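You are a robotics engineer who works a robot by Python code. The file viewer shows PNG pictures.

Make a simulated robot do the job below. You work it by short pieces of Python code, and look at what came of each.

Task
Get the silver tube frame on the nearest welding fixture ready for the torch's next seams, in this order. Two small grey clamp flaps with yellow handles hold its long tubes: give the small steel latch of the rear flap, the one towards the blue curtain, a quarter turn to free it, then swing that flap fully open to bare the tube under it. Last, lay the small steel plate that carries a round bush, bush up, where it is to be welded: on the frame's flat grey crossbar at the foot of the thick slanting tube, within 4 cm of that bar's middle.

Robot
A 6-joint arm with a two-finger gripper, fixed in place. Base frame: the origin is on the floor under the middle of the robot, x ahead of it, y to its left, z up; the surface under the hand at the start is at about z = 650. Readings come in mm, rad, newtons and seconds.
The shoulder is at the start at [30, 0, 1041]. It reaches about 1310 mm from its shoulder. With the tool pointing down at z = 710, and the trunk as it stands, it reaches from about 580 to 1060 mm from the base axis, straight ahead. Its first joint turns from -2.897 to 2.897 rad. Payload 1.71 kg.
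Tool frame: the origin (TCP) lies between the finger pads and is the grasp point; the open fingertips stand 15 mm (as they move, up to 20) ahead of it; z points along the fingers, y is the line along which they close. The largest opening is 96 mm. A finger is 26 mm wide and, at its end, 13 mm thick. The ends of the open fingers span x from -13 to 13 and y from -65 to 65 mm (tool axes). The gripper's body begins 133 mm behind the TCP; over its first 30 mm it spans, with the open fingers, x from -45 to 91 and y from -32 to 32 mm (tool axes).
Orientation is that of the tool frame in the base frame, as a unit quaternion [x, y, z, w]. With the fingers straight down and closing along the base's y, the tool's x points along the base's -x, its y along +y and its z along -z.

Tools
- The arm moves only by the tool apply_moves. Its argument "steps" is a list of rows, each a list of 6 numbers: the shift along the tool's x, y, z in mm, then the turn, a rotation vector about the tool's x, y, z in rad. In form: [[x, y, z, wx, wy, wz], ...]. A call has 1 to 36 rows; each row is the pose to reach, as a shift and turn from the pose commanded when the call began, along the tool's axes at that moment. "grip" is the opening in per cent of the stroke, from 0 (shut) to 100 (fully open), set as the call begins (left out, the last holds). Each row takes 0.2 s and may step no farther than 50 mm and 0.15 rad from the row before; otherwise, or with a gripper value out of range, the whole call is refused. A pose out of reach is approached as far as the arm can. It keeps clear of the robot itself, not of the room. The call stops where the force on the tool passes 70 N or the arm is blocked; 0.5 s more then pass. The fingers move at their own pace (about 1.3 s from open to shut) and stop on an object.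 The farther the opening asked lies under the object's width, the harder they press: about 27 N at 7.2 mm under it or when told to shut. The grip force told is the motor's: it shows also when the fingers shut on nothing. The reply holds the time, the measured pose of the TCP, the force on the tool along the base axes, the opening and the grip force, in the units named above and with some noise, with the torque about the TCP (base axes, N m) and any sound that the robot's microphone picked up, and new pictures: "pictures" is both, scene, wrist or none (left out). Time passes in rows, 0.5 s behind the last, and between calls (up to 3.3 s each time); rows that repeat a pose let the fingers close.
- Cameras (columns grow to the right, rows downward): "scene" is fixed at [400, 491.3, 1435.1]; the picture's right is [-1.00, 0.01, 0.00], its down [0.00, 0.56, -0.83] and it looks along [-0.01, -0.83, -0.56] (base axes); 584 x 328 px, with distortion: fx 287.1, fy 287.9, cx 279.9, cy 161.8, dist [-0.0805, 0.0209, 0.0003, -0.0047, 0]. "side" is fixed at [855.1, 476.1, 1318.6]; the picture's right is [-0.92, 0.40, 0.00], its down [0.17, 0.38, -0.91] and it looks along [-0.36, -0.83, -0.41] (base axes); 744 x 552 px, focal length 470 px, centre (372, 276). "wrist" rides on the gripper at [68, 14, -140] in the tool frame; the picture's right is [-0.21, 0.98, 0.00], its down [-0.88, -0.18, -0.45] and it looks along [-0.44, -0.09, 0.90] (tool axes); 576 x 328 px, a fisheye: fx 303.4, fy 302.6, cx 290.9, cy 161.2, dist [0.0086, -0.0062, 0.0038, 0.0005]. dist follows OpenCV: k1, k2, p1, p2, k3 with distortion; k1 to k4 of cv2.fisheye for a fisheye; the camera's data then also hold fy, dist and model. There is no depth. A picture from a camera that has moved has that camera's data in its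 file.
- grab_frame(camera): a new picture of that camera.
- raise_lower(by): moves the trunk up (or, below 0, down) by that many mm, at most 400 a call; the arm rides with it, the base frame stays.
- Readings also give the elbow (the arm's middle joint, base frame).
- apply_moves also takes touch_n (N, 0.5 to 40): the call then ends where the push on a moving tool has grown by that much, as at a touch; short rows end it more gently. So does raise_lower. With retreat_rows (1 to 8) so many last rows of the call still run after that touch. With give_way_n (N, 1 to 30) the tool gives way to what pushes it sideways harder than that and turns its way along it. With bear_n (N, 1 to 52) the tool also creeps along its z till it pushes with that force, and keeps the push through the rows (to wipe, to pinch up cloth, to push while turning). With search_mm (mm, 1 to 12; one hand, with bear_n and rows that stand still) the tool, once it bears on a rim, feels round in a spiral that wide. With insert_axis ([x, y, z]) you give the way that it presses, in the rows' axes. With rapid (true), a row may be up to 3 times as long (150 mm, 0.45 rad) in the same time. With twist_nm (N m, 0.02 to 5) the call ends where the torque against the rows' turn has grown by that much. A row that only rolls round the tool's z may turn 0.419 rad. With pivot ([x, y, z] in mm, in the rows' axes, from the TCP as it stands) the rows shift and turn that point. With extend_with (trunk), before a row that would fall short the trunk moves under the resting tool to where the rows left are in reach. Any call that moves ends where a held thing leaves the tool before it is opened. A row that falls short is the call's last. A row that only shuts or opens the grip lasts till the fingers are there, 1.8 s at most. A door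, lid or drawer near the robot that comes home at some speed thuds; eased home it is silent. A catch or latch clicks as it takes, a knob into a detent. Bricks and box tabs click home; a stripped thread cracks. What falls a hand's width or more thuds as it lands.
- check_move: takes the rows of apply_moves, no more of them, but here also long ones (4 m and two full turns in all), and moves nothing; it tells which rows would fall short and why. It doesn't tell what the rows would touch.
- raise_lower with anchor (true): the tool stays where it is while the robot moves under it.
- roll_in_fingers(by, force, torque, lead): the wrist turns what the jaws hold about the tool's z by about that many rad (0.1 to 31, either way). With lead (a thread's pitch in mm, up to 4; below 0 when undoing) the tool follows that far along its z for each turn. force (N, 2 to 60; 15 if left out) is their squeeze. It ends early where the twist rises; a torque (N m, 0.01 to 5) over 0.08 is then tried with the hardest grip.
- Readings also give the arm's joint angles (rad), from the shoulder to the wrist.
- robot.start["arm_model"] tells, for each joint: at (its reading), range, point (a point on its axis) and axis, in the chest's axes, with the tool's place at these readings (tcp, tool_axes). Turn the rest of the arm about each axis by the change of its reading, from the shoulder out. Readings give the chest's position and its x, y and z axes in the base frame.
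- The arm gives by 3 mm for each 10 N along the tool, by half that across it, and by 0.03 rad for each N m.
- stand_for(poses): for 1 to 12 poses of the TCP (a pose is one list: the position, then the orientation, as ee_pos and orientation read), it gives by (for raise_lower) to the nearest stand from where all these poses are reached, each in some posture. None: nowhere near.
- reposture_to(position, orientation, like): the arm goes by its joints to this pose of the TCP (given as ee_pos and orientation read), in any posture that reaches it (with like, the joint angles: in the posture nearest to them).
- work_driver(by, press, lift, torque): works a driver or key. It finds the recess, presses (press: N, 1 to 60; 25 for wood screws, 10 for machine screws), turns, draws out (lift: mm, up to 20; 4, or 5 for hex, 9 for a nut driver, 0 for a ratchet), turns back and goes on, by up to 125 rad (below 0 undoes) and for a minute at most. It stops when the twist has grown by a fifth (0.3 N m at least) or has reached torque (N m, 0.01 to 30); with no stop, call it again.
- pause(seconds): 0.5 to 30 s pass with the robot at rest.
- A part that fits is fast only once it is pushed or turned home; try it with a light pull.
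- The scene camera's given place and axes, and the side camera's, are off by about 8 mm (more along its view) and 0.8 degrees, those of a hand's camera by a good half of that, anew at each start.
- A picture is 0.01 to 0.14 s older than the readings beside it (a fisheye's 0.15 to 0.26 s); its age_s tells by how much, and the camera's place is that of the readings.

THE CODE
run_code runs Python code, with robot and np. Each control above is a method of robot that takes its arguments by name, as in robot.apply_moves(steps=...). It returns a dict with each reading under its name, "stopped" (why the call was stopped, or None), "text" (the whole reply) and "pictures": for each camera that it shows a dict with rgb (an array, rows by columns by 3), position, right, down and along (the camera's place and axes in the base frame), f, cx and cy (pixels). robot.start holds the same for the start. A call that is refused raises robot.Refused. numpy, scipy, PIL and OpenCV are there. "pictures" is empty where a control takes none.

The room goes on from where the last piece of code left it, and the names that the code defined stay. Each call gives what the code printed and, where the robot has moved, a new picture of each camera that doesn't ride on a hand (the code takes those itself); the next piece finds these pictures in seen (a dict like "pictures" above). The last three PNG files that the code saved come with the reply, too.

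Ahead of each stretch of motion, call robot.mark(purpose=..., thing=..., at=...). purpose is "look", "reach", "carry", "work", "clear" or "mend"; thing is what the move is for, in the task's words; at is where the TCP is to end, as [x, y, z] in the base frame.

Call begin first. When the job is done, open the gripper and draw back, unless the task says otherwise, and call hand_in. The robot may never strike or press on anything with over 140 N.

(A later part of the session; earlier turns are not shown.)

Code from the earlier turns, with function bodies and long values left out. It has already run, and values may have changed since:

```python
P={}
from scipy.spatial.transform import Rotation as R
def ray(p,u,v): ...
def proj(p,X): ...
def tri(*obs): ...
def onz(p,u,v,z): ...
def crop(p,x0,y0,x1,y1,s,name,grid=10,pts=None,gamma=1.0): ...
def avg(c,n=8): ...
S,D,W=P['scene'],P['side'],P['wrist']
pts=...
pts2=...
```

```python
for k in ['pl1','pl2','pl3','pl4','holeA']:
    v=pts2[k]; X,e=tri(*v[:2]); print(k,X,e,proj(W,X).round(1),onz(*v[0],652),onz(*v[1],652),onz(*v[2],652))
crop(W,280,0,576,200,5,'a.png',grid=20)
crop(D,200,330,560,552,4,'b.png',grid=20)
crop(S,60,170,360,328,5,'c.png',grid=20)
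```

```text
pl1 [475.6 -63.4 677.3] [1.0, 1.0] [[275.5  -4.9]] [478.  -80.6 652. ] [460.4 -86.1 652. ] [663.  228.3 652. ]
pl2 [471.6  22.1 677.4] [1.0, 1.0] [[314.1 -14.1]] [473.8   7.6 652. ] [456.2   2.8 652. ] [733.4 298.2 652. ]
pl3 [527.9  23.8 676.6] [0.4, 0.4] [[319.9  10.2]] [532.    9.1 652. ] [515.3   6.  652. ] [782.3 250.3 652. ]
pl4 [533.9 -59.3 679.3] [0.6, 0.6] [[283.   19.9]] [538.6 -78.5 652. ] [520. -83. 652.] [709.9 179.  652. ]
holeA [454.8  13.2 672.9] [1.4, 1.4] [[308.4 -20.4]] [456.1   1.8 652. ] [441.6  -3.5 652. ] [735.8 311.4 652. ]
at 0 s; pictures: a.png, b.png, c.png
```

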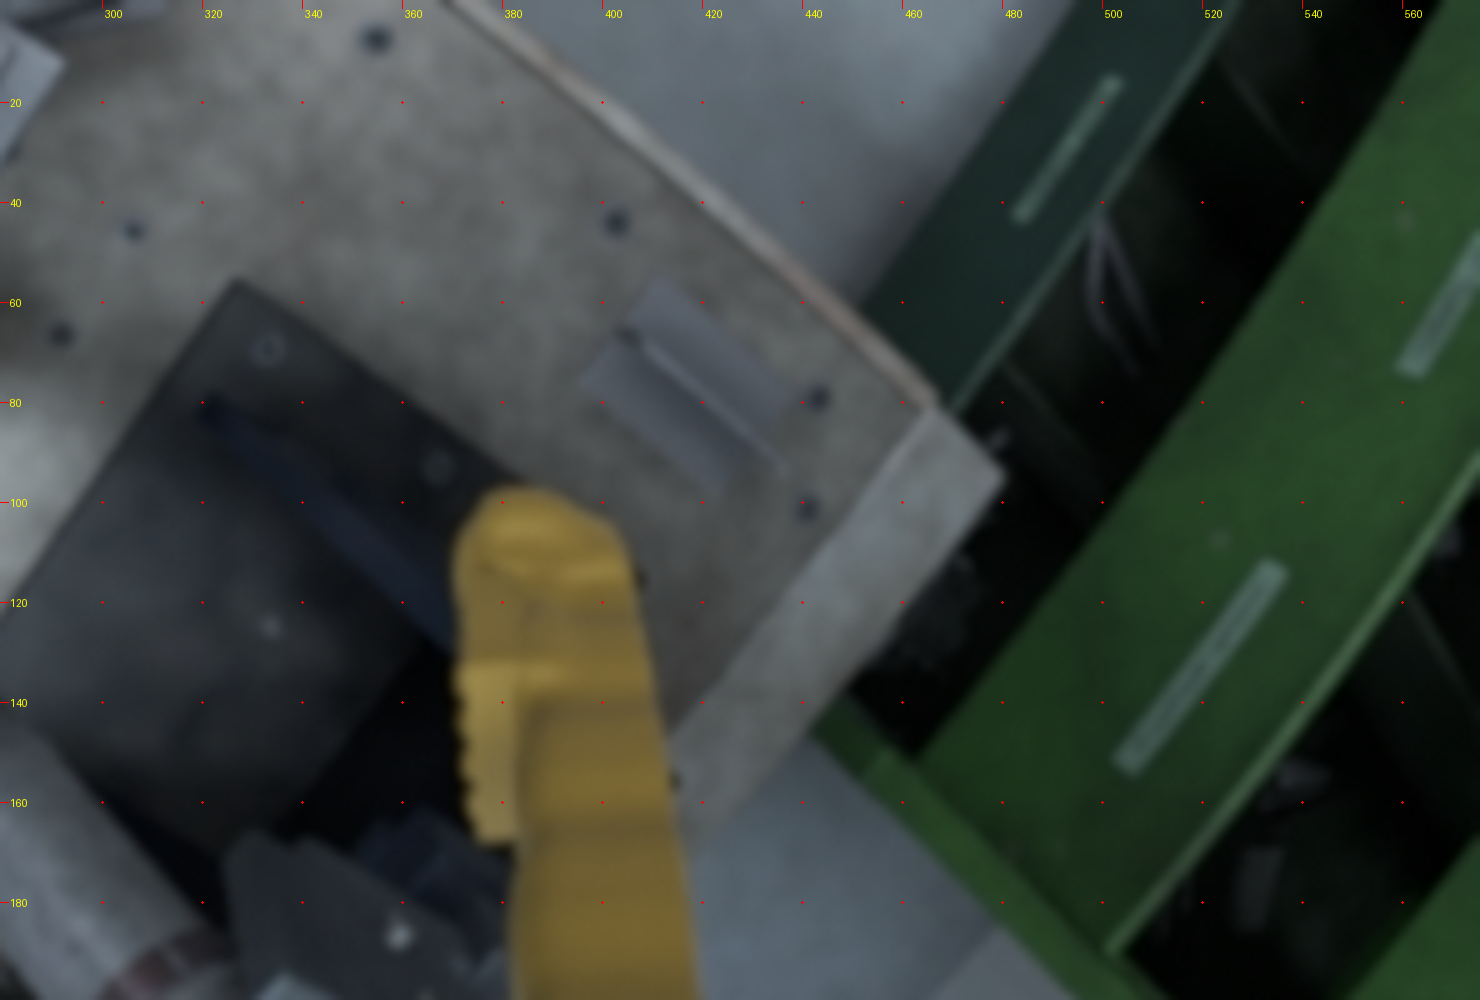

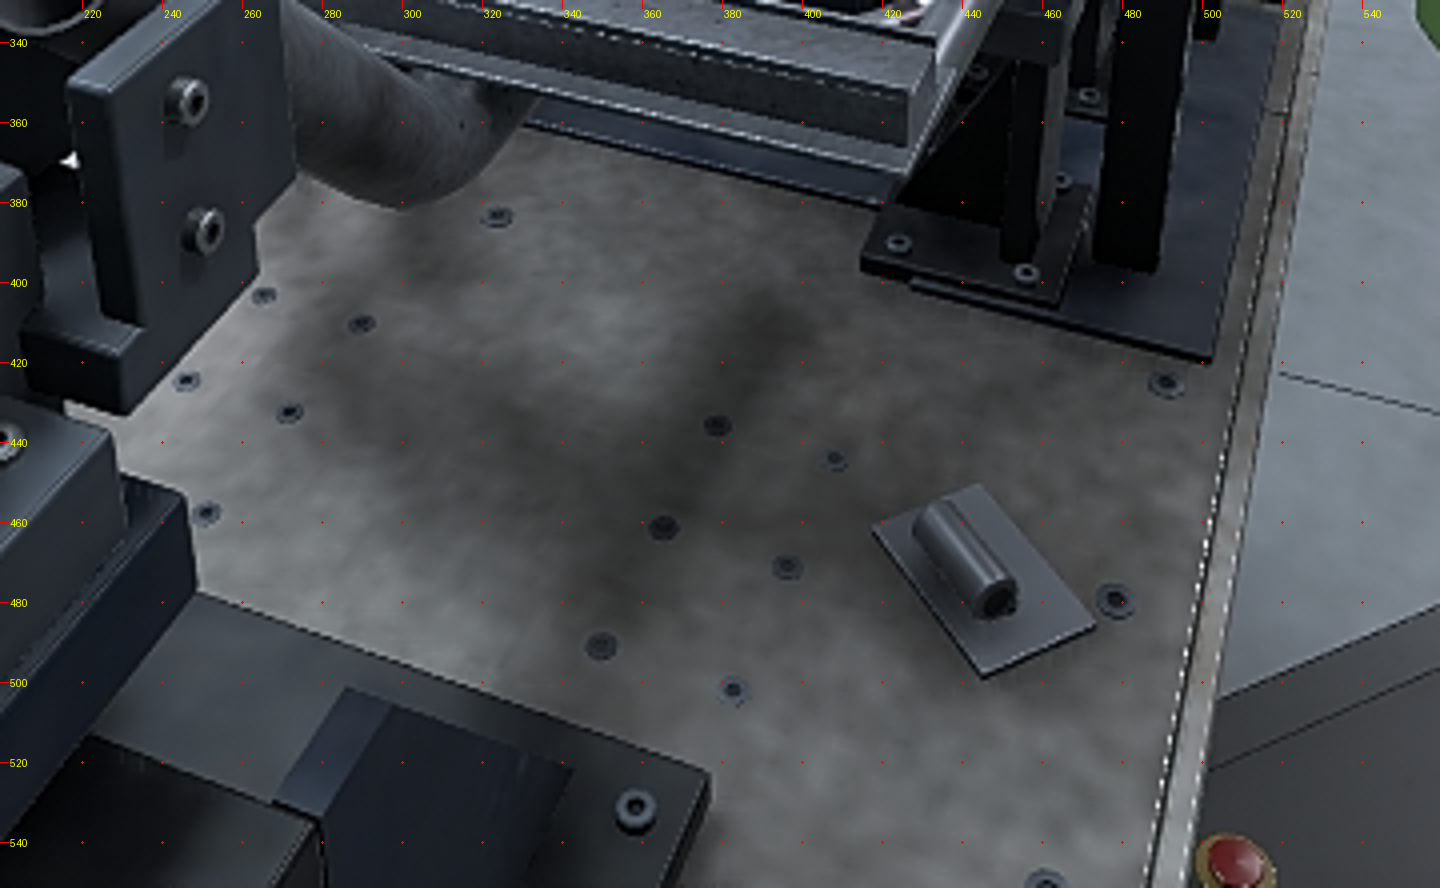

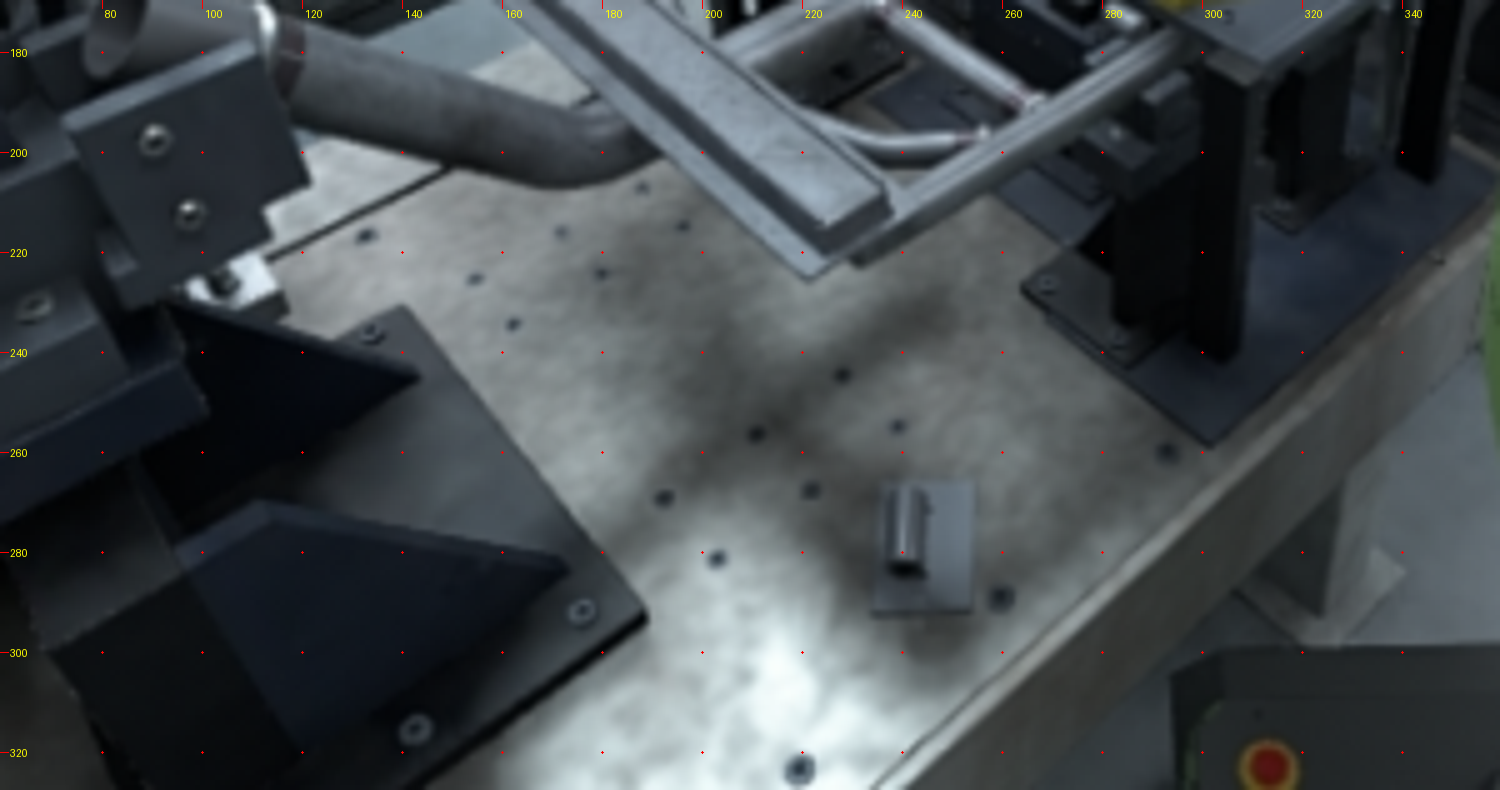

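```python
from scipy.optimize import least_squares
S['key']='S';D['key']='D';W['key']='W'
def Rtool(r): return R.from_quat(r['orientation']).as_matrix()
W['Rt']=Rtool(robot.start)
OBS={k:v for k,v in pts.items() if k not in('flap_c_free_far','flap_c_hinge_far')}
OBS.update({k:(v[:2] if k[:2]=='pl' or k=='holeA' else v) for k,v in pts2.items() if k!='holeB'})
OBS.update({
'hole1':[(S,228,244.5),(D,378.7,435.7)],'hole2':[(S,239,255),(D,408.3,444.3)],'hole3':[(S,211,256.3),(D,365.3,461.3)],
'hole4':[(S,221.7,267.5),(D,396.3,471)],'hole5':[(S,192.5,269),(D,349.7,491),(W,291.7,66.5)],'hole6':[(S,203,281.3),(D,382.7,502.3),(W,306.3,45.7)],
'hole7':[(S,219.5,323.3),(D,461,551.5),(W,354.7,7.3)],'hole8':[(S,293,260),(D,491,425)],
'hole9':[(S,162.3,234.3),(D,271.7,432.5),(W,237.7,150.5)],'hole10':[(S,154.5,225.3),(D,246,424.7)],
'bp_bolt':[(S,176,291.5),(D,358.3,530.7),(W,333,69.3)],'bp_corner':[(S,189,291.7),(D,376.5,522),(W,326.7,55)]})
for k in OBS:
    if k.startswith('hole') or k.startswith('bp'): print(k,*tri(*OBS[k]))
crop(D,270,130,420,260,9,'a.png')
crop(S,230,40,350,140,11,'b.png')
```

```text
holeA [454.8  13.2 672.9] [1.4, 1.4]
hole1 [ 569. -147.  676.] [0.1, 0.1]
hole2 [ 527.7 -105.   675.5] [0.5, 0.5]
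hole3 [616.8 -98.7 676.5] [0.3, 0.3]
hole4 [576.  -57.3 676. ] [0.6, 0.6]
hole5 [657.9 -61.3 662.7] [11.6, 3.2, 14.3]
hole6 [616.4 -18.9 662.5] [11.4, 3.1, 13.9]
hole7 [546.6 105.8 662.6] [11.4, 3.4, 13.5]
hole8 [354.4 -87.2 672.8] [1.1, 1.1]
hole9 [ 784.2 -198.5  709.2] [30.7, 26.0, 32.2]
hole10 [ 801.1 -160.8  764.2] [9.1, 9.1]
bp_bolt [678.8  29.3 684.9] [12.3, 3.1, 14.6]
bp_corner [645.2  22.  675.9] [12.4, 4.0, 14.6]
at 0 s; pictures: a.png, b.png
```

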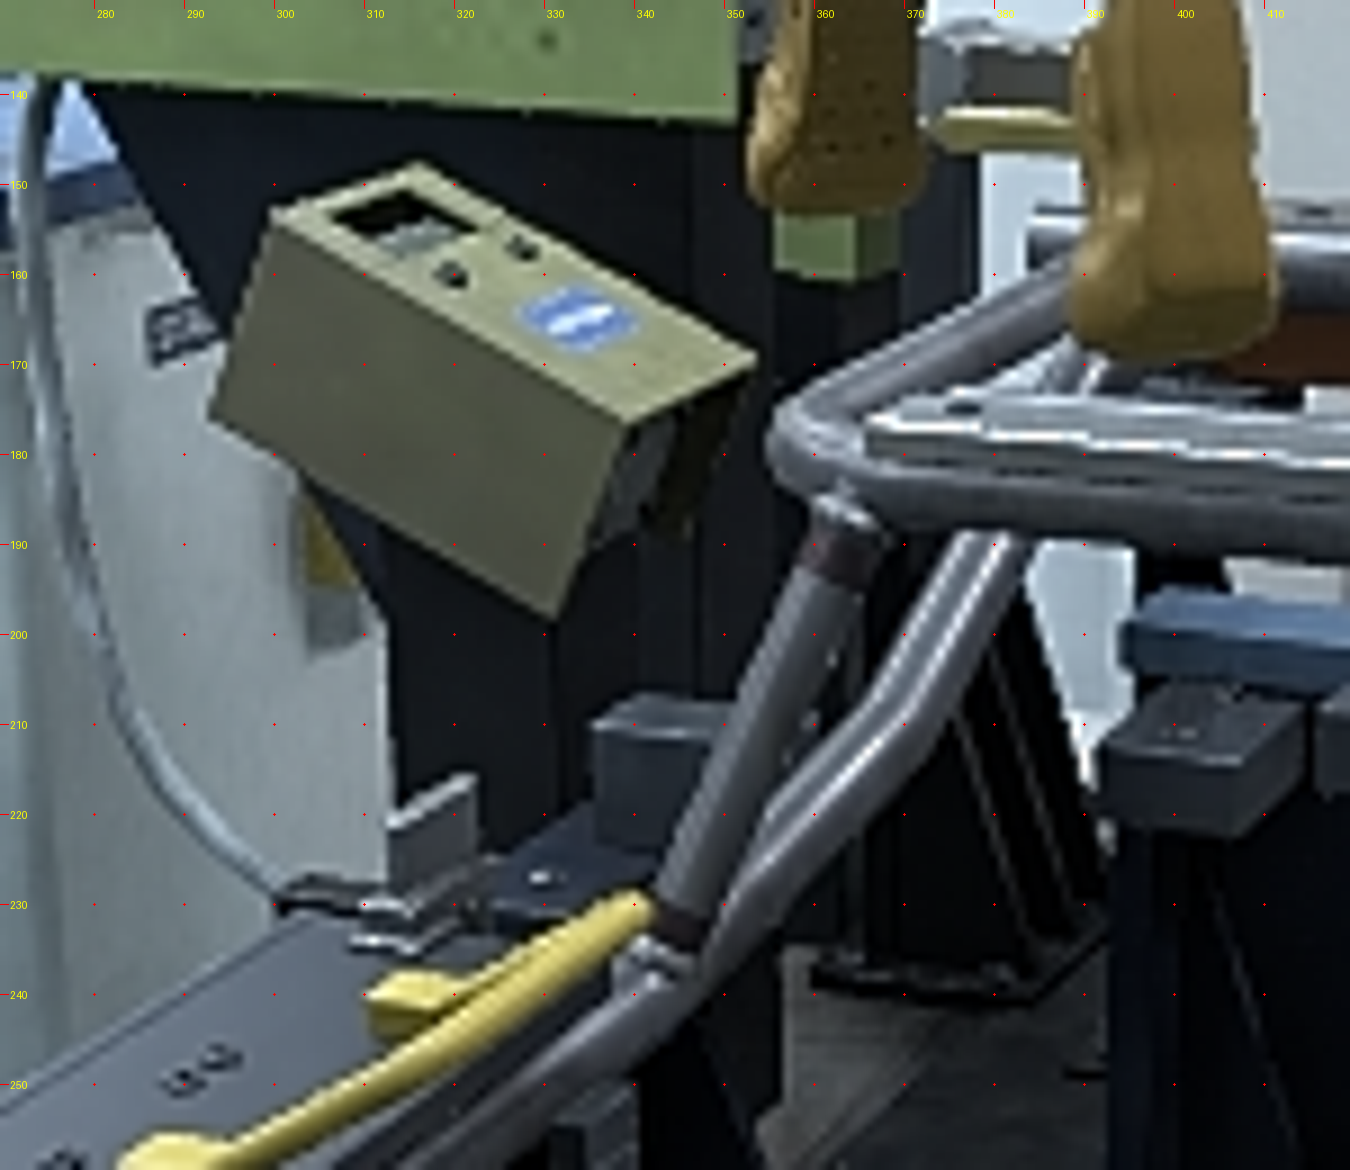

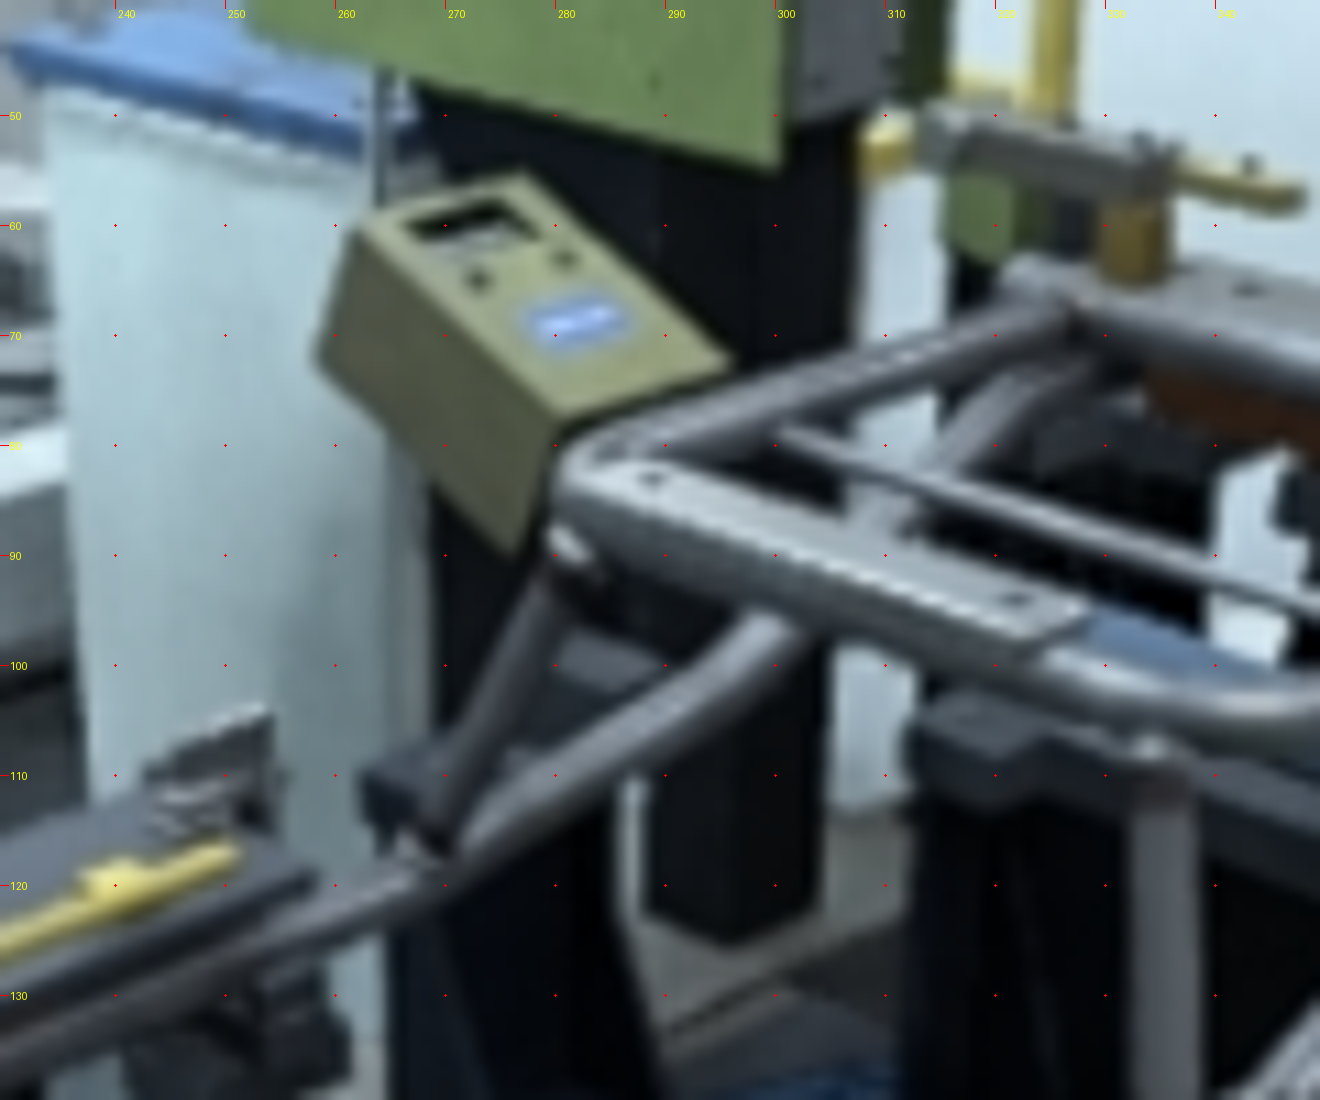

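```python
del OBS['hole9'],OBS['hole10']
OBS.update({'ol1':[(S,262,60),(D,300,153)],'ol2':[(S,277,55.5),(D,316,147.5)],'ol3':[(S,296,72.3),(D,353.5,169.3)],'ol4':[(S,280.5,77.5),(D,339,176.7)],
'ol5':[(S,276,90),(D,331,198.5)],'ol6':[(S,257.8,72),(D,292.5,175.7)],'loophole':[(S,289,83),(D,376.5,175)],'loopweld':[(S,281,89),(D,363,186)],
'green':[(S,300.5,55.3),(D,351.5,143.5)]})
def corr(p,c):
    q=dict(p)
    if p['key']=='W':
        Rt=p['Rt']; dp=Rt@c[:3]; dR=R.from_rotvec(Rt@c[3:]).as_matrix()
    else: dp=c[:3]; dR=R.from_rotvec(c[3:]).as_matrix()
    q['position']=p['position']+dp
    for k in('right','down','along'): q[k]=dR@p[k]
    return q
CAL={k:np.zeros(6) for k in 'SDW'}
def ba(OBS,extra=None,verbose=True):
    keys=list(OBS); X0=np.array([tri(*OBS[k])[0] for k in keys])
    rays=[(i,p['key'],p.get('Rt',np.eye(3)),*ray(p,u,v),p['f']) for i,k in enumerate(keys) for p,u,v in OBS[k]]
    I=np.array([r[0] for r in rays]);C=np.array(['SDW'.index(r[1]) for r in rays]);RT=np.array([r[2] for r in rays]);O=np.array([r[3] for r in rays]);Dd=np.array([r[4] for r in rays]);F=np.array([r[5] for r in rays])
    def f(x):
        c=x[:18].reshape(3,6);X=x[18:].reshape(-1,3)
        dp=np.einsum('nij,nj->ni',RT,c[C,:3]);w=np.einsum('nij,nj->ni',RT,c[C,3:])
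        d=R.from_rotvec(w).apply(Dd);v=X[I]-O-dp;v/=np.linalg.norm(v,axis=1)[:,None]
        r=[((v-d)*F[:,None]/0.6).ravel()]
        r.append((c/np.array([[6,6,6,.009,.009,.009]]*2+[[3,3,3,.006,.006,.006]])).ravel())
        if extra: r.append(np.array(extra(dict(zip(keys,X)))))
        return np.concatenate(r)
    s=least_squares(f,np.r_[np.zeros(18),X0.ravel()],loss='soft_l1',x_scale='jac')
    c=s.x[:18].reshape(3,6)
    for i,k in enumerate('SDW'): CAL[k]=c[i]
    X=dict(zip(keys,s.x[18:].reshape(-1,3)))
    e=np.linalg.norm(s.fun[:3*len(rays)].reshape(-1,3),axis=1)*.6
    if verbose:
        print(c.round(3))
        for i,k in enumerate(keys): print(k,X[k].round(1),e[I==i].round(1))
    return X
np.set_printoptions(suppress=True,linewidth=150)
def ex(X):
    z=np.array([X[k][2] for k in X if k.startswith('hole')]); return list((z-z.mean())/0.5)+[(z.mean()-651)/4]
X=ba(OBS,ex)
```

```text
[[-11.205  -5.916  -1.725   0.007   0.008  -0.003]
 [ -4.567   3.724  -3.803   0.001  -0.     -0.002]
 [ -3.327   0.263  -1.742   0.002  -0.005   0.005]]
foot_near [ 628.4 -490.5  915.6] [0.4 0.1 0.1]
foot_far [ 537.6 -577.7  917.5] [0.2 0.  0.1]
hcorner_far [ 493.6 -523.2  953.4] [0.6 0.6 0.8]
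flap_c_hinge_near [ 688.4 -537.9  904.6] [0.1 1.2 1.1]
flap_c_free_near [ 620.4 -464.1  903.8] [0.2 0.1]
screw1 [ 606.4 -565.3  904.9] [0.4 0.2 0.2]
screw2 [ 592.2 -579.3  904.7] [0.2 0.2 0.1]
screw3 [ 648.5 -525.   904.2] [0. 0.]
wing_top_far [ 488.4 -676.7  943.8] [0.2 0.1]
wing_top_near [ 522.  -640.9  944.7] [0.5 0.3]
weld [ 667.5 -439.8  869.2] [0.5 0.3 0.8]
pl1 [458.  -75.8 653.7] [0. 0.]
pl2 [454.1  12.2 654. ] [0.2 0.1]
pl3 [511.7  13.7 652.2] [0.4 0.2]
pl4 [517.6 -72.1 654.9] [0.1 0.1]
holeA [437.2   3.6 650.5] [0.1 0.1]
bar_flange_near [531.7 -38.  877. ] [0.2 0.3 0.2]
bar_top_near [523.  -52.  903.3] [0.5 0.9 1.1]
bar_top_near2 [496.3 -78.5 905.9] [0.5 0.3]
bar_top_far2 [ 774.9 -359.3  905.7] [0.4 0.2]
weld2 [ 562.5 -332.3  872.1] [0.6 0.3 0.1]
weld3 [ 524.  -295.8  871.2] [1.  0.3 0.2]
weld4 [ 689.1 -408.2  867. ] [0.6 0.3 0.7]
weld5 [ 418.9 -192.9  866.8] [0.6 0.3]
hole1 [ 553.4 -162.8  650.5] [0. 0.]
hole2 [ 511.1 -119.3  650.5] [0.1 0. ]
hole3 [ 602.7 -113.7  650.5] [0. 0.]
hole4 [560.8 -70.8 650.5] [0.1 0. ]
hole5 [652.5 -64.6 650.4] [0.1 0.2 0.2]
hole6 [610.6 -21.4 650.5] [0.2 0.2 0.2]
hole7 [540.4 105.  650.6] [0.2 0.4 0.4]
hole8 [334.  -99.  650.5] [0. 0.]
bp_bolt [673.9  27.  673.4] [0.1 0.1 0.1]
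bp_corner [639.9  19.3 665. ] [0.7 0.3 0.1]
ol1 [ 460.9 -954.1 1061.2] [0.6 0.3]
ol2 [  386.5 -1028.   1062.8] [0.1 0. ]
ol3 [ 291.3 -940.3 1001.3] [0.2 0.1]
ol4 [ 369.9 -861.3 1000.1] [0.1 0.1]
ol5 [ 391.3 -881.   930.3] [0.2 0.1]
ol6 [ 484.3 -975.5  990.5] [0.2 0.1]
loophole [ 337.9 -656.1 1043.5] [0.1 0.1]
loopweld [ 370.4 -671.6 1013.3] [0.1 0.1]
green [  266.8 -1016.   1069.3] [0.3 0.2]
at 0 s; pictures: none, as the robot has not moved
```

```python
from scipy.spatial.transform import Slerp
R0=np.diag([-1.,1,-1])
def Rz(d): return R.from_euler('z',d,degrees=True).as_matrix()
def Ra(ax,d): return R.from_rotvec(np.array(ax,float)/np.linalg.norm(ax)*np.radians(d)).as_matrix()
def down(yaw): return Rz(yaw)@R0
r=robot.grab_frame(camera='wrist'); print(r['text'])
def meas(n=6):
    rs=[robot.grab_frame(camera='wrist') for i in range(n)]
    if 'ee_pos' not in rs[0]: return None
    return np.mean([r['ee_pos'] for r in rs],0),R.from_quat([r['orientation'] for r in rs]).mean().as_matrix()
print(meas())
for i in range(4): print(robot.grab_frame(camera='wrist')['pictures']['wrist']['position'])
CMD=[np.array(robot.start['ee_pos'],float),Rtool(robot.start)]
def torows(poses,base=None):
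    p0,Rr=base or CMD
    return [list(map(float,np.r_[Rr.T@(np.array(p)-p0),R.from_matrix(Rr.T@Q).as_rotvec()])) for p,Q in poses]
def path(wps,v=42,w=0.12,blend=40,start=None):
    wps=[start or tuple(CMD)]+[(np.array(p,float),Q) for p,Q in wps]
    ps=[wps[0][0]];qs=[R.from_matrix(wps[0][1]).as_quat()]
    for (a,A),(b,B) in zip(wps,wps[1:]):
        L=max(np.linalg.norm(b-a),R.from_matrix(A.T@B).magnitude()*v/w);n=max(int(L*2),2)
        t=np.linspace(0,1,n+1)[1:]
        ps+=list(a+np.outer(t,b-a))
        for q in Slerp([0,1],R.from_matrix([A,B]))(t).as_quat(): qs.append(q if q@qs[-1]>0 else -q)
    Y=np.c_[ps,qs]
    if len(wps)>2 and blend:
        k=int(blend*2);Y=np.r_[[Y[0]]*2*k,Y,[Y[-1]]*2*k];h=np.hanning(2*k+1);h/=h.sum()
        Y=np.stack([np.convolve(Y[:,j],h,'valid') for j in range(7)],1)
    Rs=R.from_quat(Y[:,3:])
    s=np.r_[0,np.cumsum(np.maximum(np.linalg.norm(np.diff(Y[:,:3],axis=0),axis=1)/v,(Rs[:-1].inv()*Rs[1:]).magnitude()/w))]
    n=2
    while True:
        sp=np.minimum(1,np.minimum(np.arange(1,n+1),np.arange(n,0,-1))/3.)
        if sp.sum()>=s[-1]: break
        n+=1
    ts=np.cumsum(sp)/sp.sum()*s[-1]
    Z=np.stack([np.interp(ts,s,Y[:,j]) for j in range(7)],1)
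    return [(z[:3],R.from_quat(z[3:]).as_matrix()) for z in Z]
LAST=[None]
def run(poses,**kw):
    r=robot.apply_moves(steps=torows(poses),**kw);LAST[0]=r
    if r['stopped'] or 'give_way_n' in kw or 'bear_n' in kw: CMD[:]=[np.array(r['ee_pos'],float),Rtool(r)]
    else: CMD[:]=[np.array(poses[-1][0],float),poses[-1][1]]
    print(r['text']);return r
def chk(poses): print(robot.check_move(steps=torows(poses))['text'])
chk([((505,-659,1030),down(45)),((505,-659,942),down(45)),((505,-659,942),down(-45)),((505,-659,942),down(45)),((505,-659,942),down(135))])
print(len(path([((505,-659,1030),down(45))])))
```

```text
taken
None
[ 541.9  -43.4 1361.9]
[ 541.9  -43.4 1361.9]
[ 541.9  -43.4 1361.9]
[ 541.9  -43.4 1361.9]
would fall short: row 5 (row 5: joint 6 at its end (1 is at the shoulder); short by 0.0 mm and 0.297 rad; another posture of the arm reaches the last pose; with extend_with the robot looks for a place from which the rows are in reach)
18
at 0 s; pictures: scene, side
```

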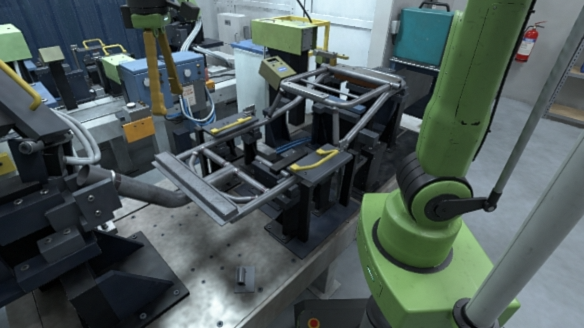

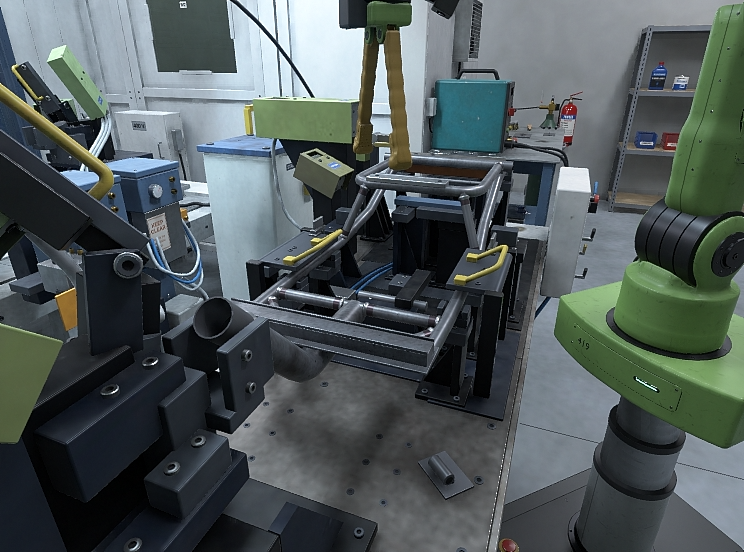

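```python
pp=path([((505,-659,1020),down(-135))],w=0.13)
chk(pp)
robot.mark(purpose="reach",thing="small steel latch of the rear flap",at=[505,-659,945])
r=run(pp,grip=50)
def wshot(n=6):
    p=avg('wrist',n);p['key']='W'
    Mc=np.array([p['right'],p['down'],p['along']]).T
    p['Rt']=Mc@MC0.T@W['Rt']; return p
MC0=np.array([W['right'],W['down'],W['along']]).T
def cc(p): return corr(p,CAL[p['key']])
W1=wshot()
crop(cc(W1),0,0,576,328,3,'a.png',grid=20,pts=[X[k] for k in ['wing_top_far','wing_top_near','foot_far','hcorner_far','screw1','screw2','loopweld']])
```

```text
every row is in reach
time: 4.7
ee_pos: [504.1, -658.1, 1021.3]
orientation: [0.923, 0.384, 0.0, 0.002]
wrist_force: [-0.5, 0.1, -0.2]
moment: [-0.01, 0.03, -0.01]
opening: 47.7
finger_force: 0.2
joint angles: [0.967, 0.583, 0.0, 1.965, 0.012, 1.56, 1.388]
elbow: [183.2, -227.3, 1456.4]
joints allow a turn about the tool's z of: [1.571, -4.363]
trunk travel left (down, up): [-208.0, 182.0]
chest position: [16.2, -0.2, 1041.5]
chest axes: [[0.9999, 0.0002, -0.0157], [-0.0002, 1.0, -0.0001], [0.0157, 0.0001, 0.9999]]
at 5 s; pictures: scene, side, a.png
```

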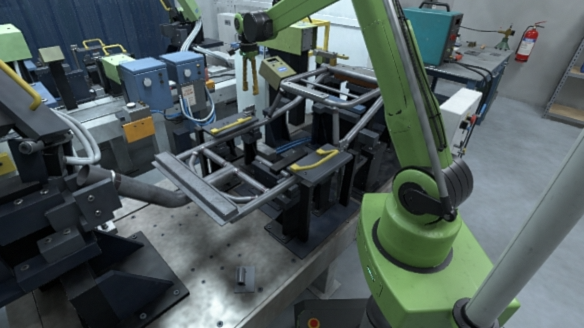

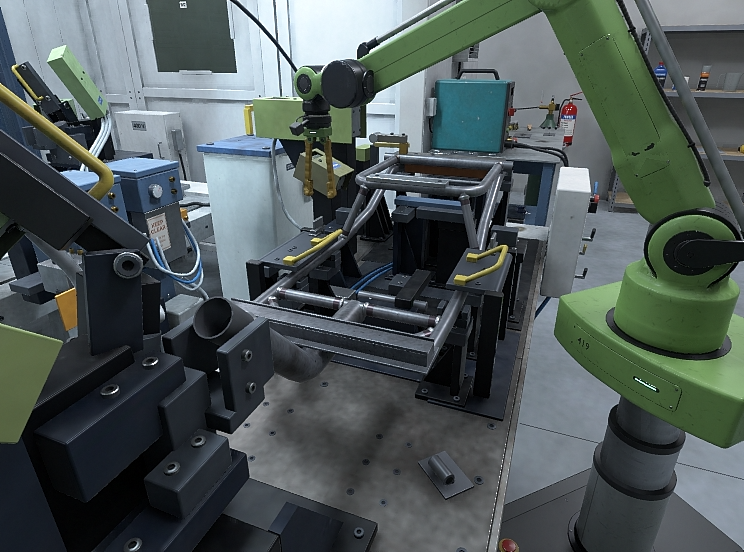

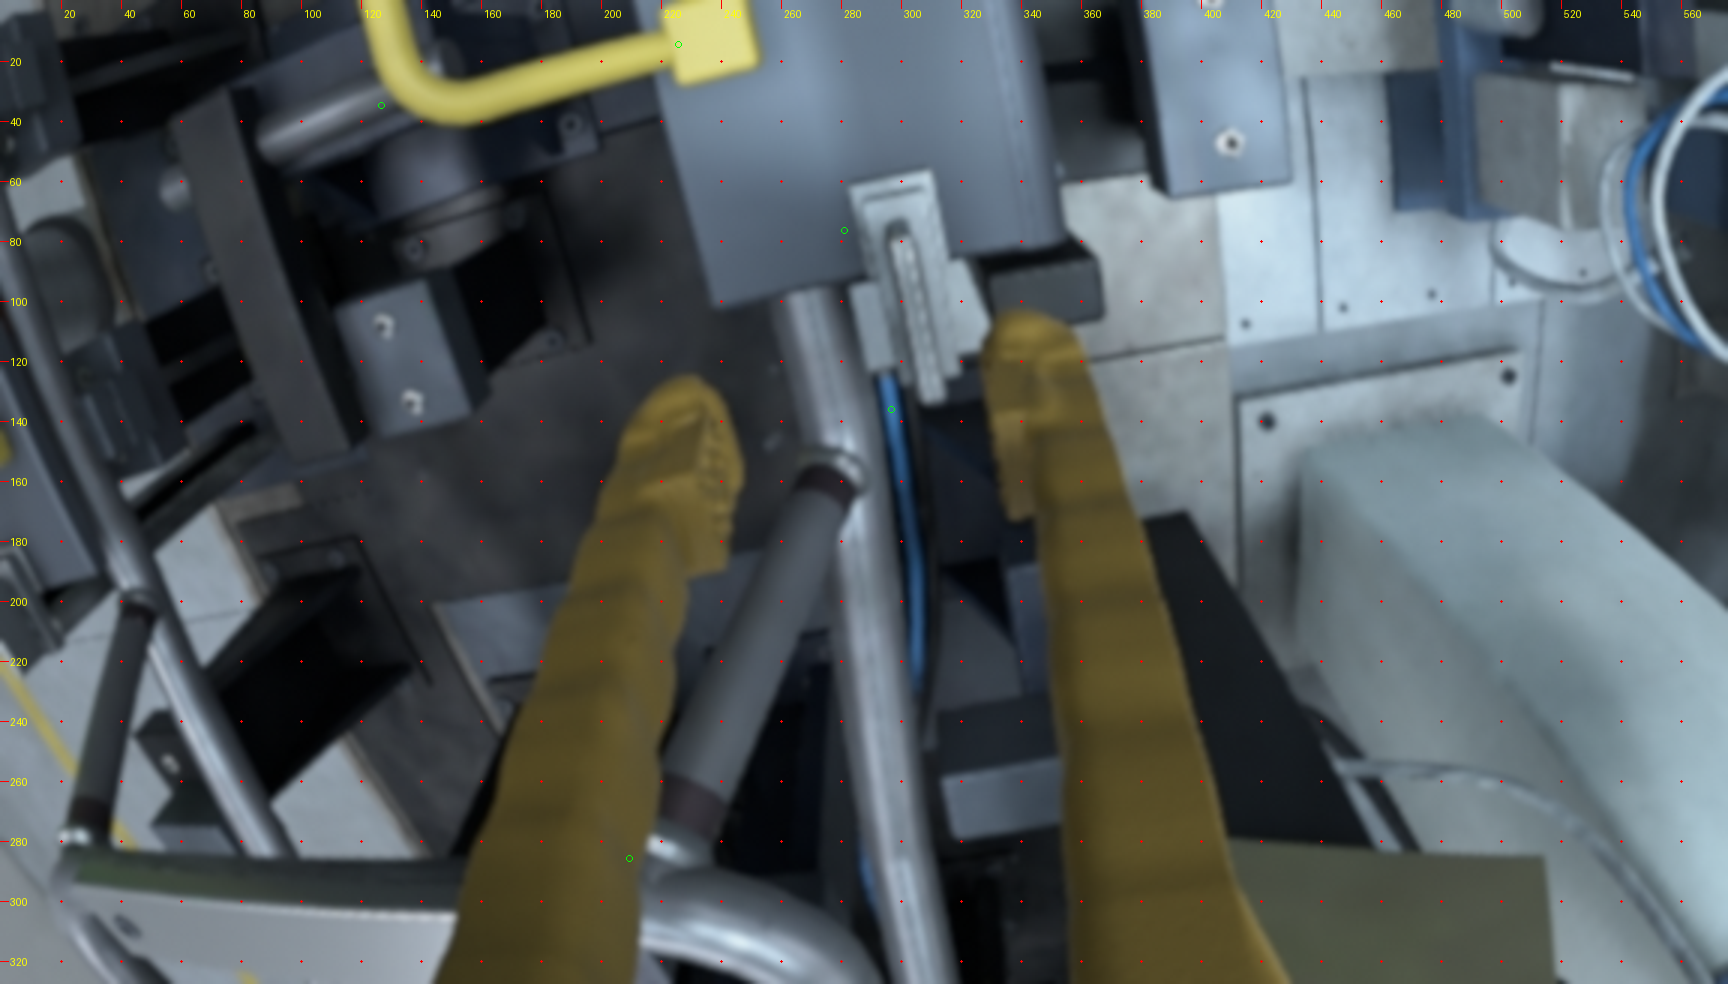

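```python
S1=avg('scene');S1['key']='S';D1=avg('side');D1['key']='D'
crop(W1,200,40,380,200,8,'a.png')
crop(D1,290,150,360,245,12,'b.png',grid=5,pts=None)
crop(S1,230,65,275,122,20,'c.png',grid=5)
print(W1['position'],W1['position']-W1['Rt']@np.array([68,14,-140]),W['position']-W['Rt']@np.array([68,14,-140]))
print(W['Rt'].T@(W['position']-robot.start['ee_pos']),W1['Rt'].T@(W1['position']-r['ee_pos']),R.from_matrix(W1['Rt']@down(-135).T).as_rotvec())
```

```text
[ 562.8 -621.3 1162.6] [ 504.94698142 -659.93159046 1022.65715621] [ 609.61986428  -57.4        1221.76428014]
[  69.78346072   13.9        -141.66071654] [  67.31250914   15.88638191 -141.37056128] [-0.00249816 -0.00051056  0.00155569]
at 5 s; pictures: a.png, b.png, c.png
```

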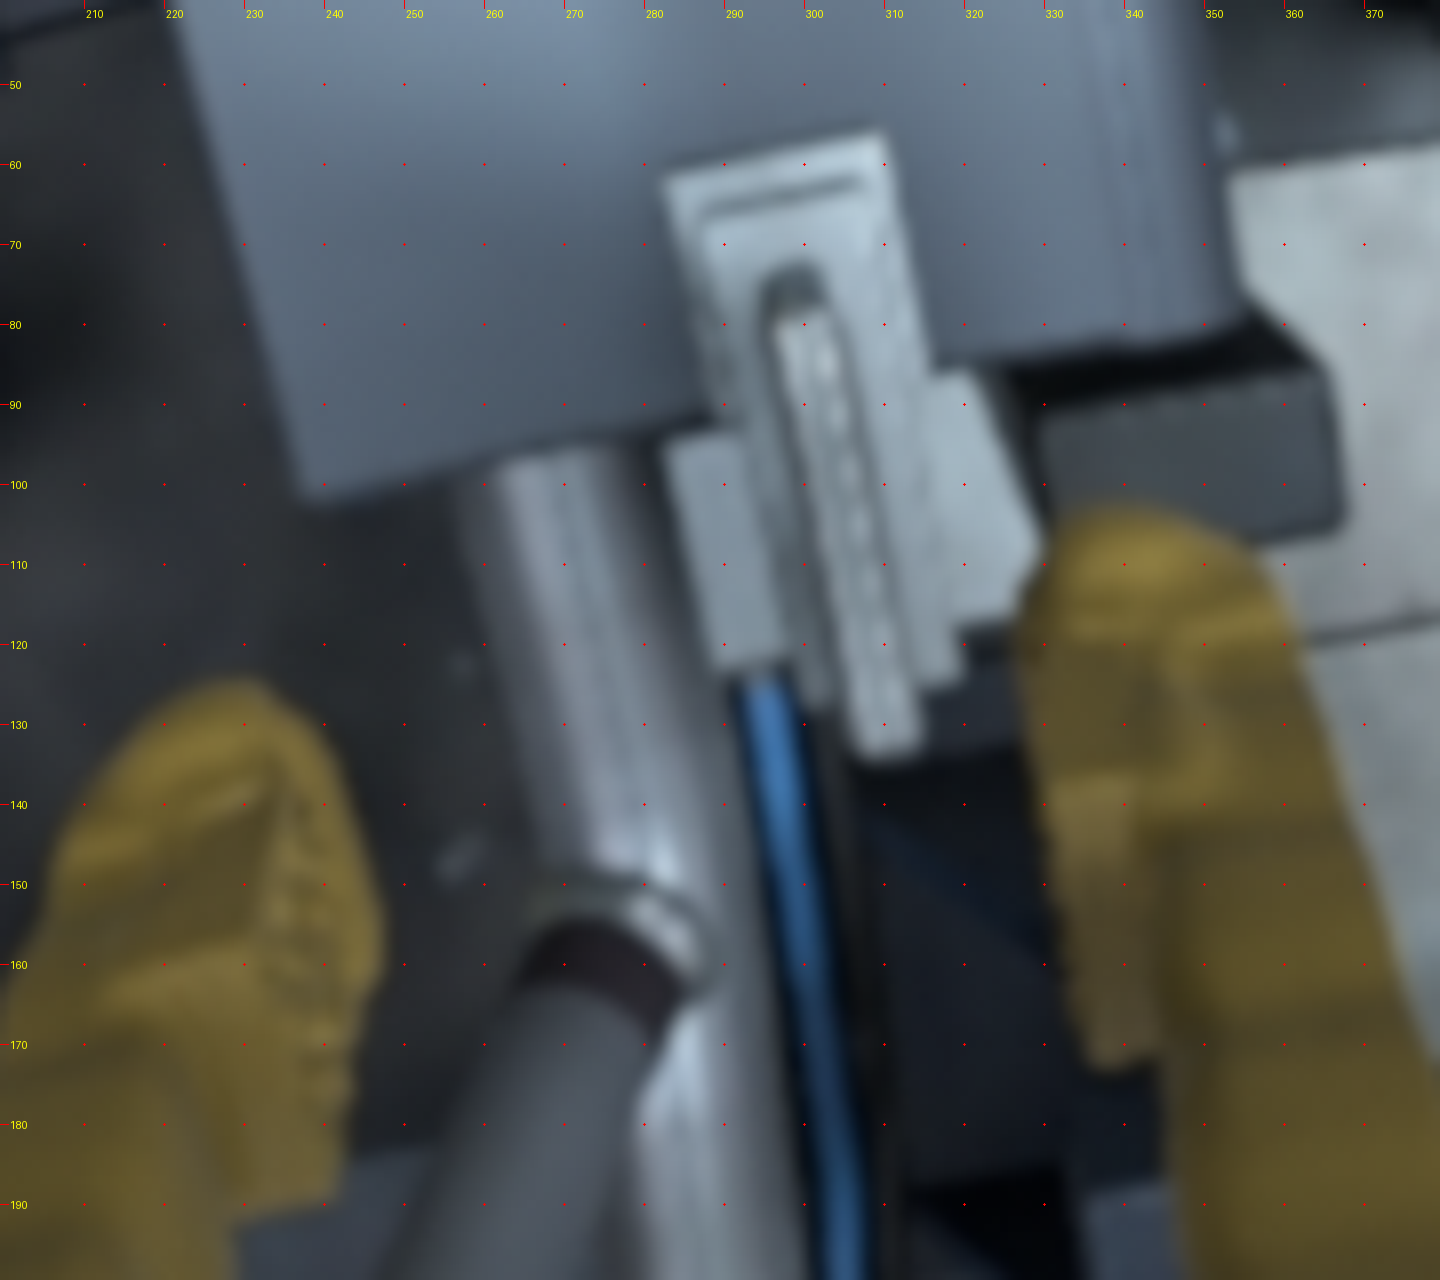

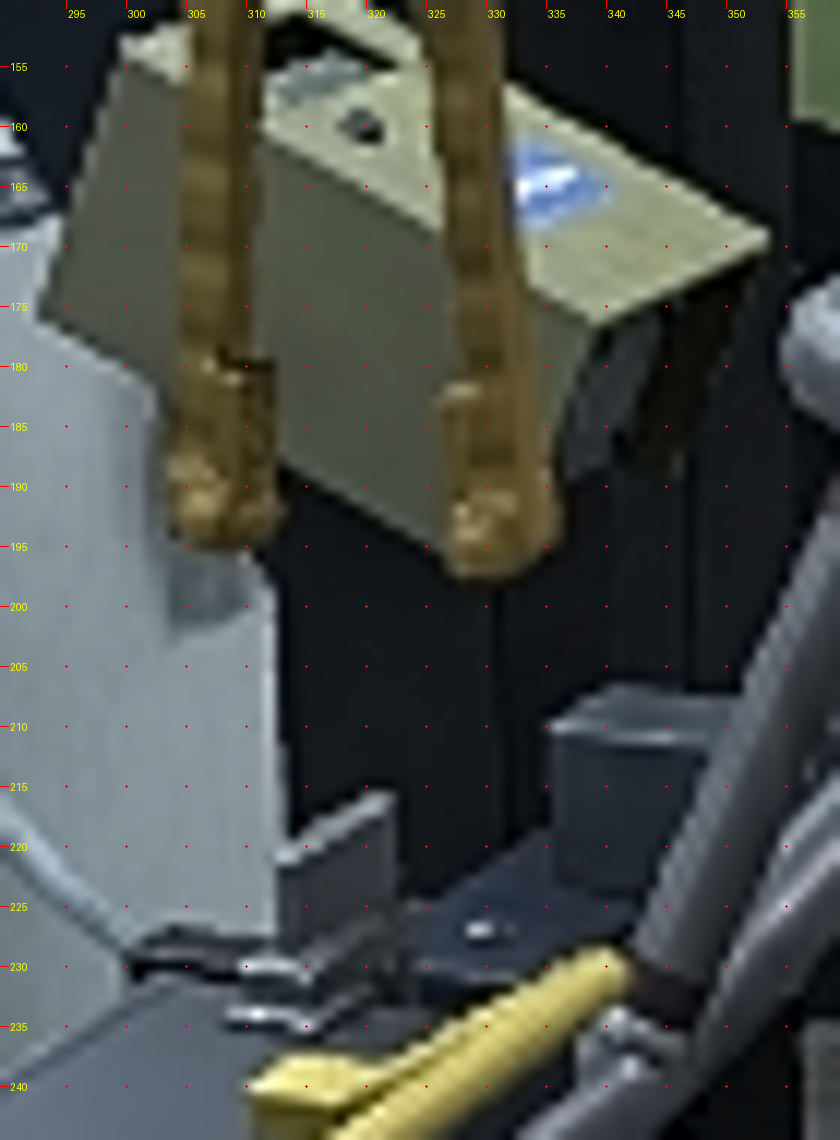

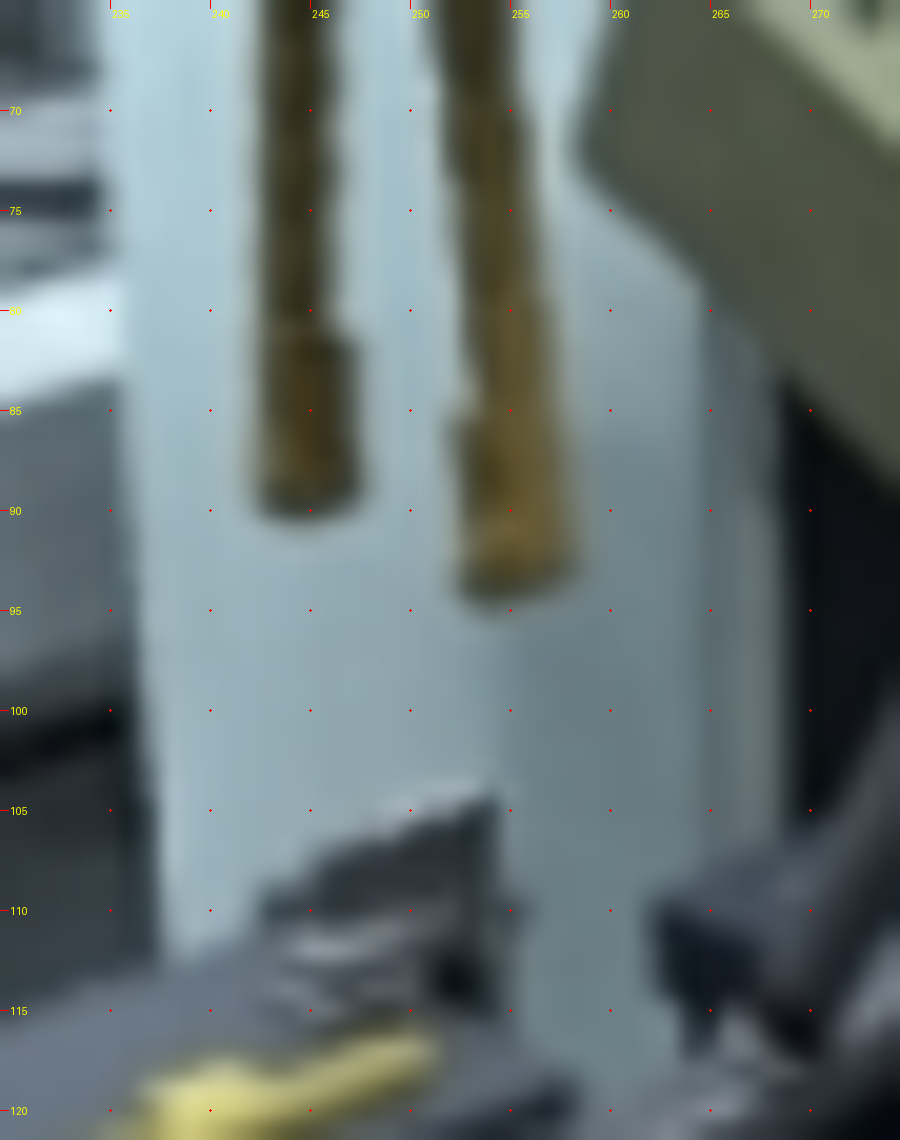

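```python
OBS['wing_top_far']=[(S,253.5,104),(D,321.3,215.7),(W1,310.7,133.7)]
OBS['wing_top_near']=[(S,245.3,107.3),(D,313.3,220.7),(W1,299.7,78.5)]
OBS['foot_far']=OBS['foot_far'][:3]+[(W1,236,11)]
OBS['flap_c_free_far']=[(S,258,118.3),(W1,237,102.5),(W,12,82)]
OBS['pad_in']=[(D,315.3,234.7),(W1,282.5,61.5)]
OBS['pad_out']=[(D,308.3,233.7),(W1,310,56)]
OBS['loopweld']=OBS['loopweld'][:2]
OBS['hcorner_far']=OBS['hcorner_far'][:3]+[(W1,138.5,30)]
OBS['tipP']=[(S1,244.7,90.2),(D1,307.5,194.3)];OBS['tipM']=[(S1,255.1,93.9),(D1,330.7,196.8)]
OBS['tip0P']=[(D,399.5,167.3)]+[(S,159,114.3)];OBS['tip0M']=[(D,362.3,151.5),(S,176.3,92.8)]
OBS['fL']=[(W1,241,189),(W1,241.01,189.01)]
del OBS['fL']
T1=np.array([504.7,-659,1021.5]);T0=np.array([610.7,-57.3,1220.8])
def ex2(X):
    e=ex(X)
    e+=list(((X['tipP']+X['tipM'])/2-T1-[0,0,-18])/1.5)
    e+=list(((X['tip0P']+X['tip0M'])/2-T0-[0,0,-15])/2)
    return e
X=ba(OBS,ex2)
def tooly(p,T,Rt,l,rr,gap):
    o,a=ray(p,*l);o,b=ray(p,*rr);o=Rt.T@(o-T);a=Rt.T@a;b=Rt.T@b;a/=a[2];b/=b[2]
    t=gap/(b[1]-a[1]);return o+a*t,o+b*t
for p in (W1,cc(W1)):
    print(tooly(p,T1,W1['Rt'],(241,189),(335,172.5),42),tooly(p,T1,W1['Rt'],(232,157),(330.5,137.5),47.7))
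    print(onz(p,310.7,133.7,944),onz(p,299.7,78.5,944))
```

```text
[[-8.677 -6.817 -3.828  0.005  0.009 -0.002]
 [-1.562  3.049 -4.076  0.002  0.002  0.   ]
 [-5.544 -0.992 -1.744  0.004 -0.006  0.004]]
foot_near [ 632.4 -495.6  913. ] [0.4 0.1 0.1]
foot_far [ 541.1 -583.7  914.9] [0.1 0.2 0.1 0.1]
hcorner_far [ 497.1 -530.2  950.3] [0.6 0.6 0.6 0.1]
flap_c_hinge_near [ 692.9 -543.4  901.9] [0.1 1.2 1.1]
flap_c_free_near [ 624.4 -468.9  901.3] [0.2 0.1]
screw1 [ 610.4 -571.2  902.1] [0.3 0.2 0.2]
screw2 [ 596.2 -585.4  901.9] [0.2 0.2 0.1]
screw3 [ 652.7 -530.4  901.5] [0. 0.]
wing_top_far [ 492.3 -686.3  940.4] [0.2 0.2 0. ]
wing_top_near [ 524.5 -654.4  939.6] [0.4 0.2 0. ]
weld [ 671.5 -444.2  866.7] [0.5 0.3 0.8]
pl1 [460.6 -78.2 652.1] [0. 0.]
pl2 [456.5  10.1 652.6] [0.2 0.1]
pl3 [514.2  11.6 650.6] [0.5 0.2]
pl4 [520.3 -74.5 653. ] [0.1 0.1]
holeA [439.5   1.2 648.6] [0.1 0. ]
bar_flange_near [534.4 -40.1 875.7] [0.2 0.1 0.1]
bar_top_near [525.8 -54.  902.1] [0.7 1.1 1.4]
bar_top_near2 [499.2 -81.2 904.6] [0.7 0.4]
bar_top_far2 [ 779.2 -363.4  903.1] [0.4 0.2]
weld2 [ 565.9 -335.9  870. ] [0.6 0.4 0.1]
weld3 [ 527.2 -299.1  869.3] [1.1 0.2 0.4]
weld4 [ 693.2 -412.3  864.5] [0.6 0.3 0.7]
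weld5 [ 421.9 -196.1  865.4] [0.5 0.3]
hole1 [ 556.4 -165.2  648.6] [0.1 0. ]
hole2 [ 513.8 -121.8  648.7] [0.1 0. ]
hole3 [ 605.6 -115.9  648.6] [0.1 0.1]
hole4 [563.5 -73.  648.7] [0.1 0.1]
hole5 [655.4 -66.6 648.6] [0.2 0.3 0.2]
hole6 [613.4 -23.4 648.6] [0.2 0.2 0.2]
hole7 [542.7 103.  648.7] [0.1 0.4 0.4]
hole8 [ 336.3 -102.   648.7] [0.1 0.1]
bp_bolt [676.6  25.1 671.4] [0.1 0.1 0.1]
bp_corner [642.6  17.4 662.9] [0.7 0.3 0. ]
ol1 [ 465.2 -963.9 1058.9] [0.5 0.3]
ol2 [  390.5 -1039.1  1060.5] [0. 0.]
ol3 [ 294.6 -950.2  999. ] [0.3 0.2]
ol4 [ 373.5 -870.2  997.8] [0.1 0.1]
ol5 [ 395.  -889.9  927.6] [0.2 0.1]
ol6 [ 488.6 -985.5  987.8] [0.3 0.2]
loophole [ 341.3 -663.1 1041.7] [0.1 0.1]
loopweld [ 373.9 -678.5 1011.4] [0.2 0.1]
green [  270.  -1027.3  1067.3] [0.3 0.2]
flap_c_free_far [ 470.9 -624.1  903.7] [0.6 0.1 0.4]
pad_in [ 524.2 -638.5  907.1] [0.4 0.1]
pad_out [ 540.6 -655.2  906.5] [0.5 0.1]
tipP [ 527.8 -682.3 1003.4] [0.3 0.1]
tipM [ 480.6 -635.9 1003.7] [0.3 0.1]
tip0P [ 609.3   -1.9 1206.1] [0.2 0.3]
tip0M [ 609.5 -112.  1206.4] [0.1 0.1]
(array([  3.07025533, -21.23230521, -27.29965149]), array([  2.87763588,  20.76769479, -27.29965149])) (array([ 12.31522598, -25.5396057 , -11.35953397]), array([ 12.60932644,  22.1603943 , -11.35953397]))
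[ 500.4 -681.4  944. ] [ 531.6 -650.1  944. ]
(array([ -3.02778155, -22.8690919 , -29.53463303]), array([ -3.28711106,  19.1309081 , -29.53463303])) (array([  6.14096201, -27.20011145, -13.55460252]), array([  6.3362356 ,  20.49988855, -13.55460252]))
[ 493.4 -685.3  944. ] [ 525.1 -653.9  944. ]
at 5 s; pictures: none, as the robot has not moved
```

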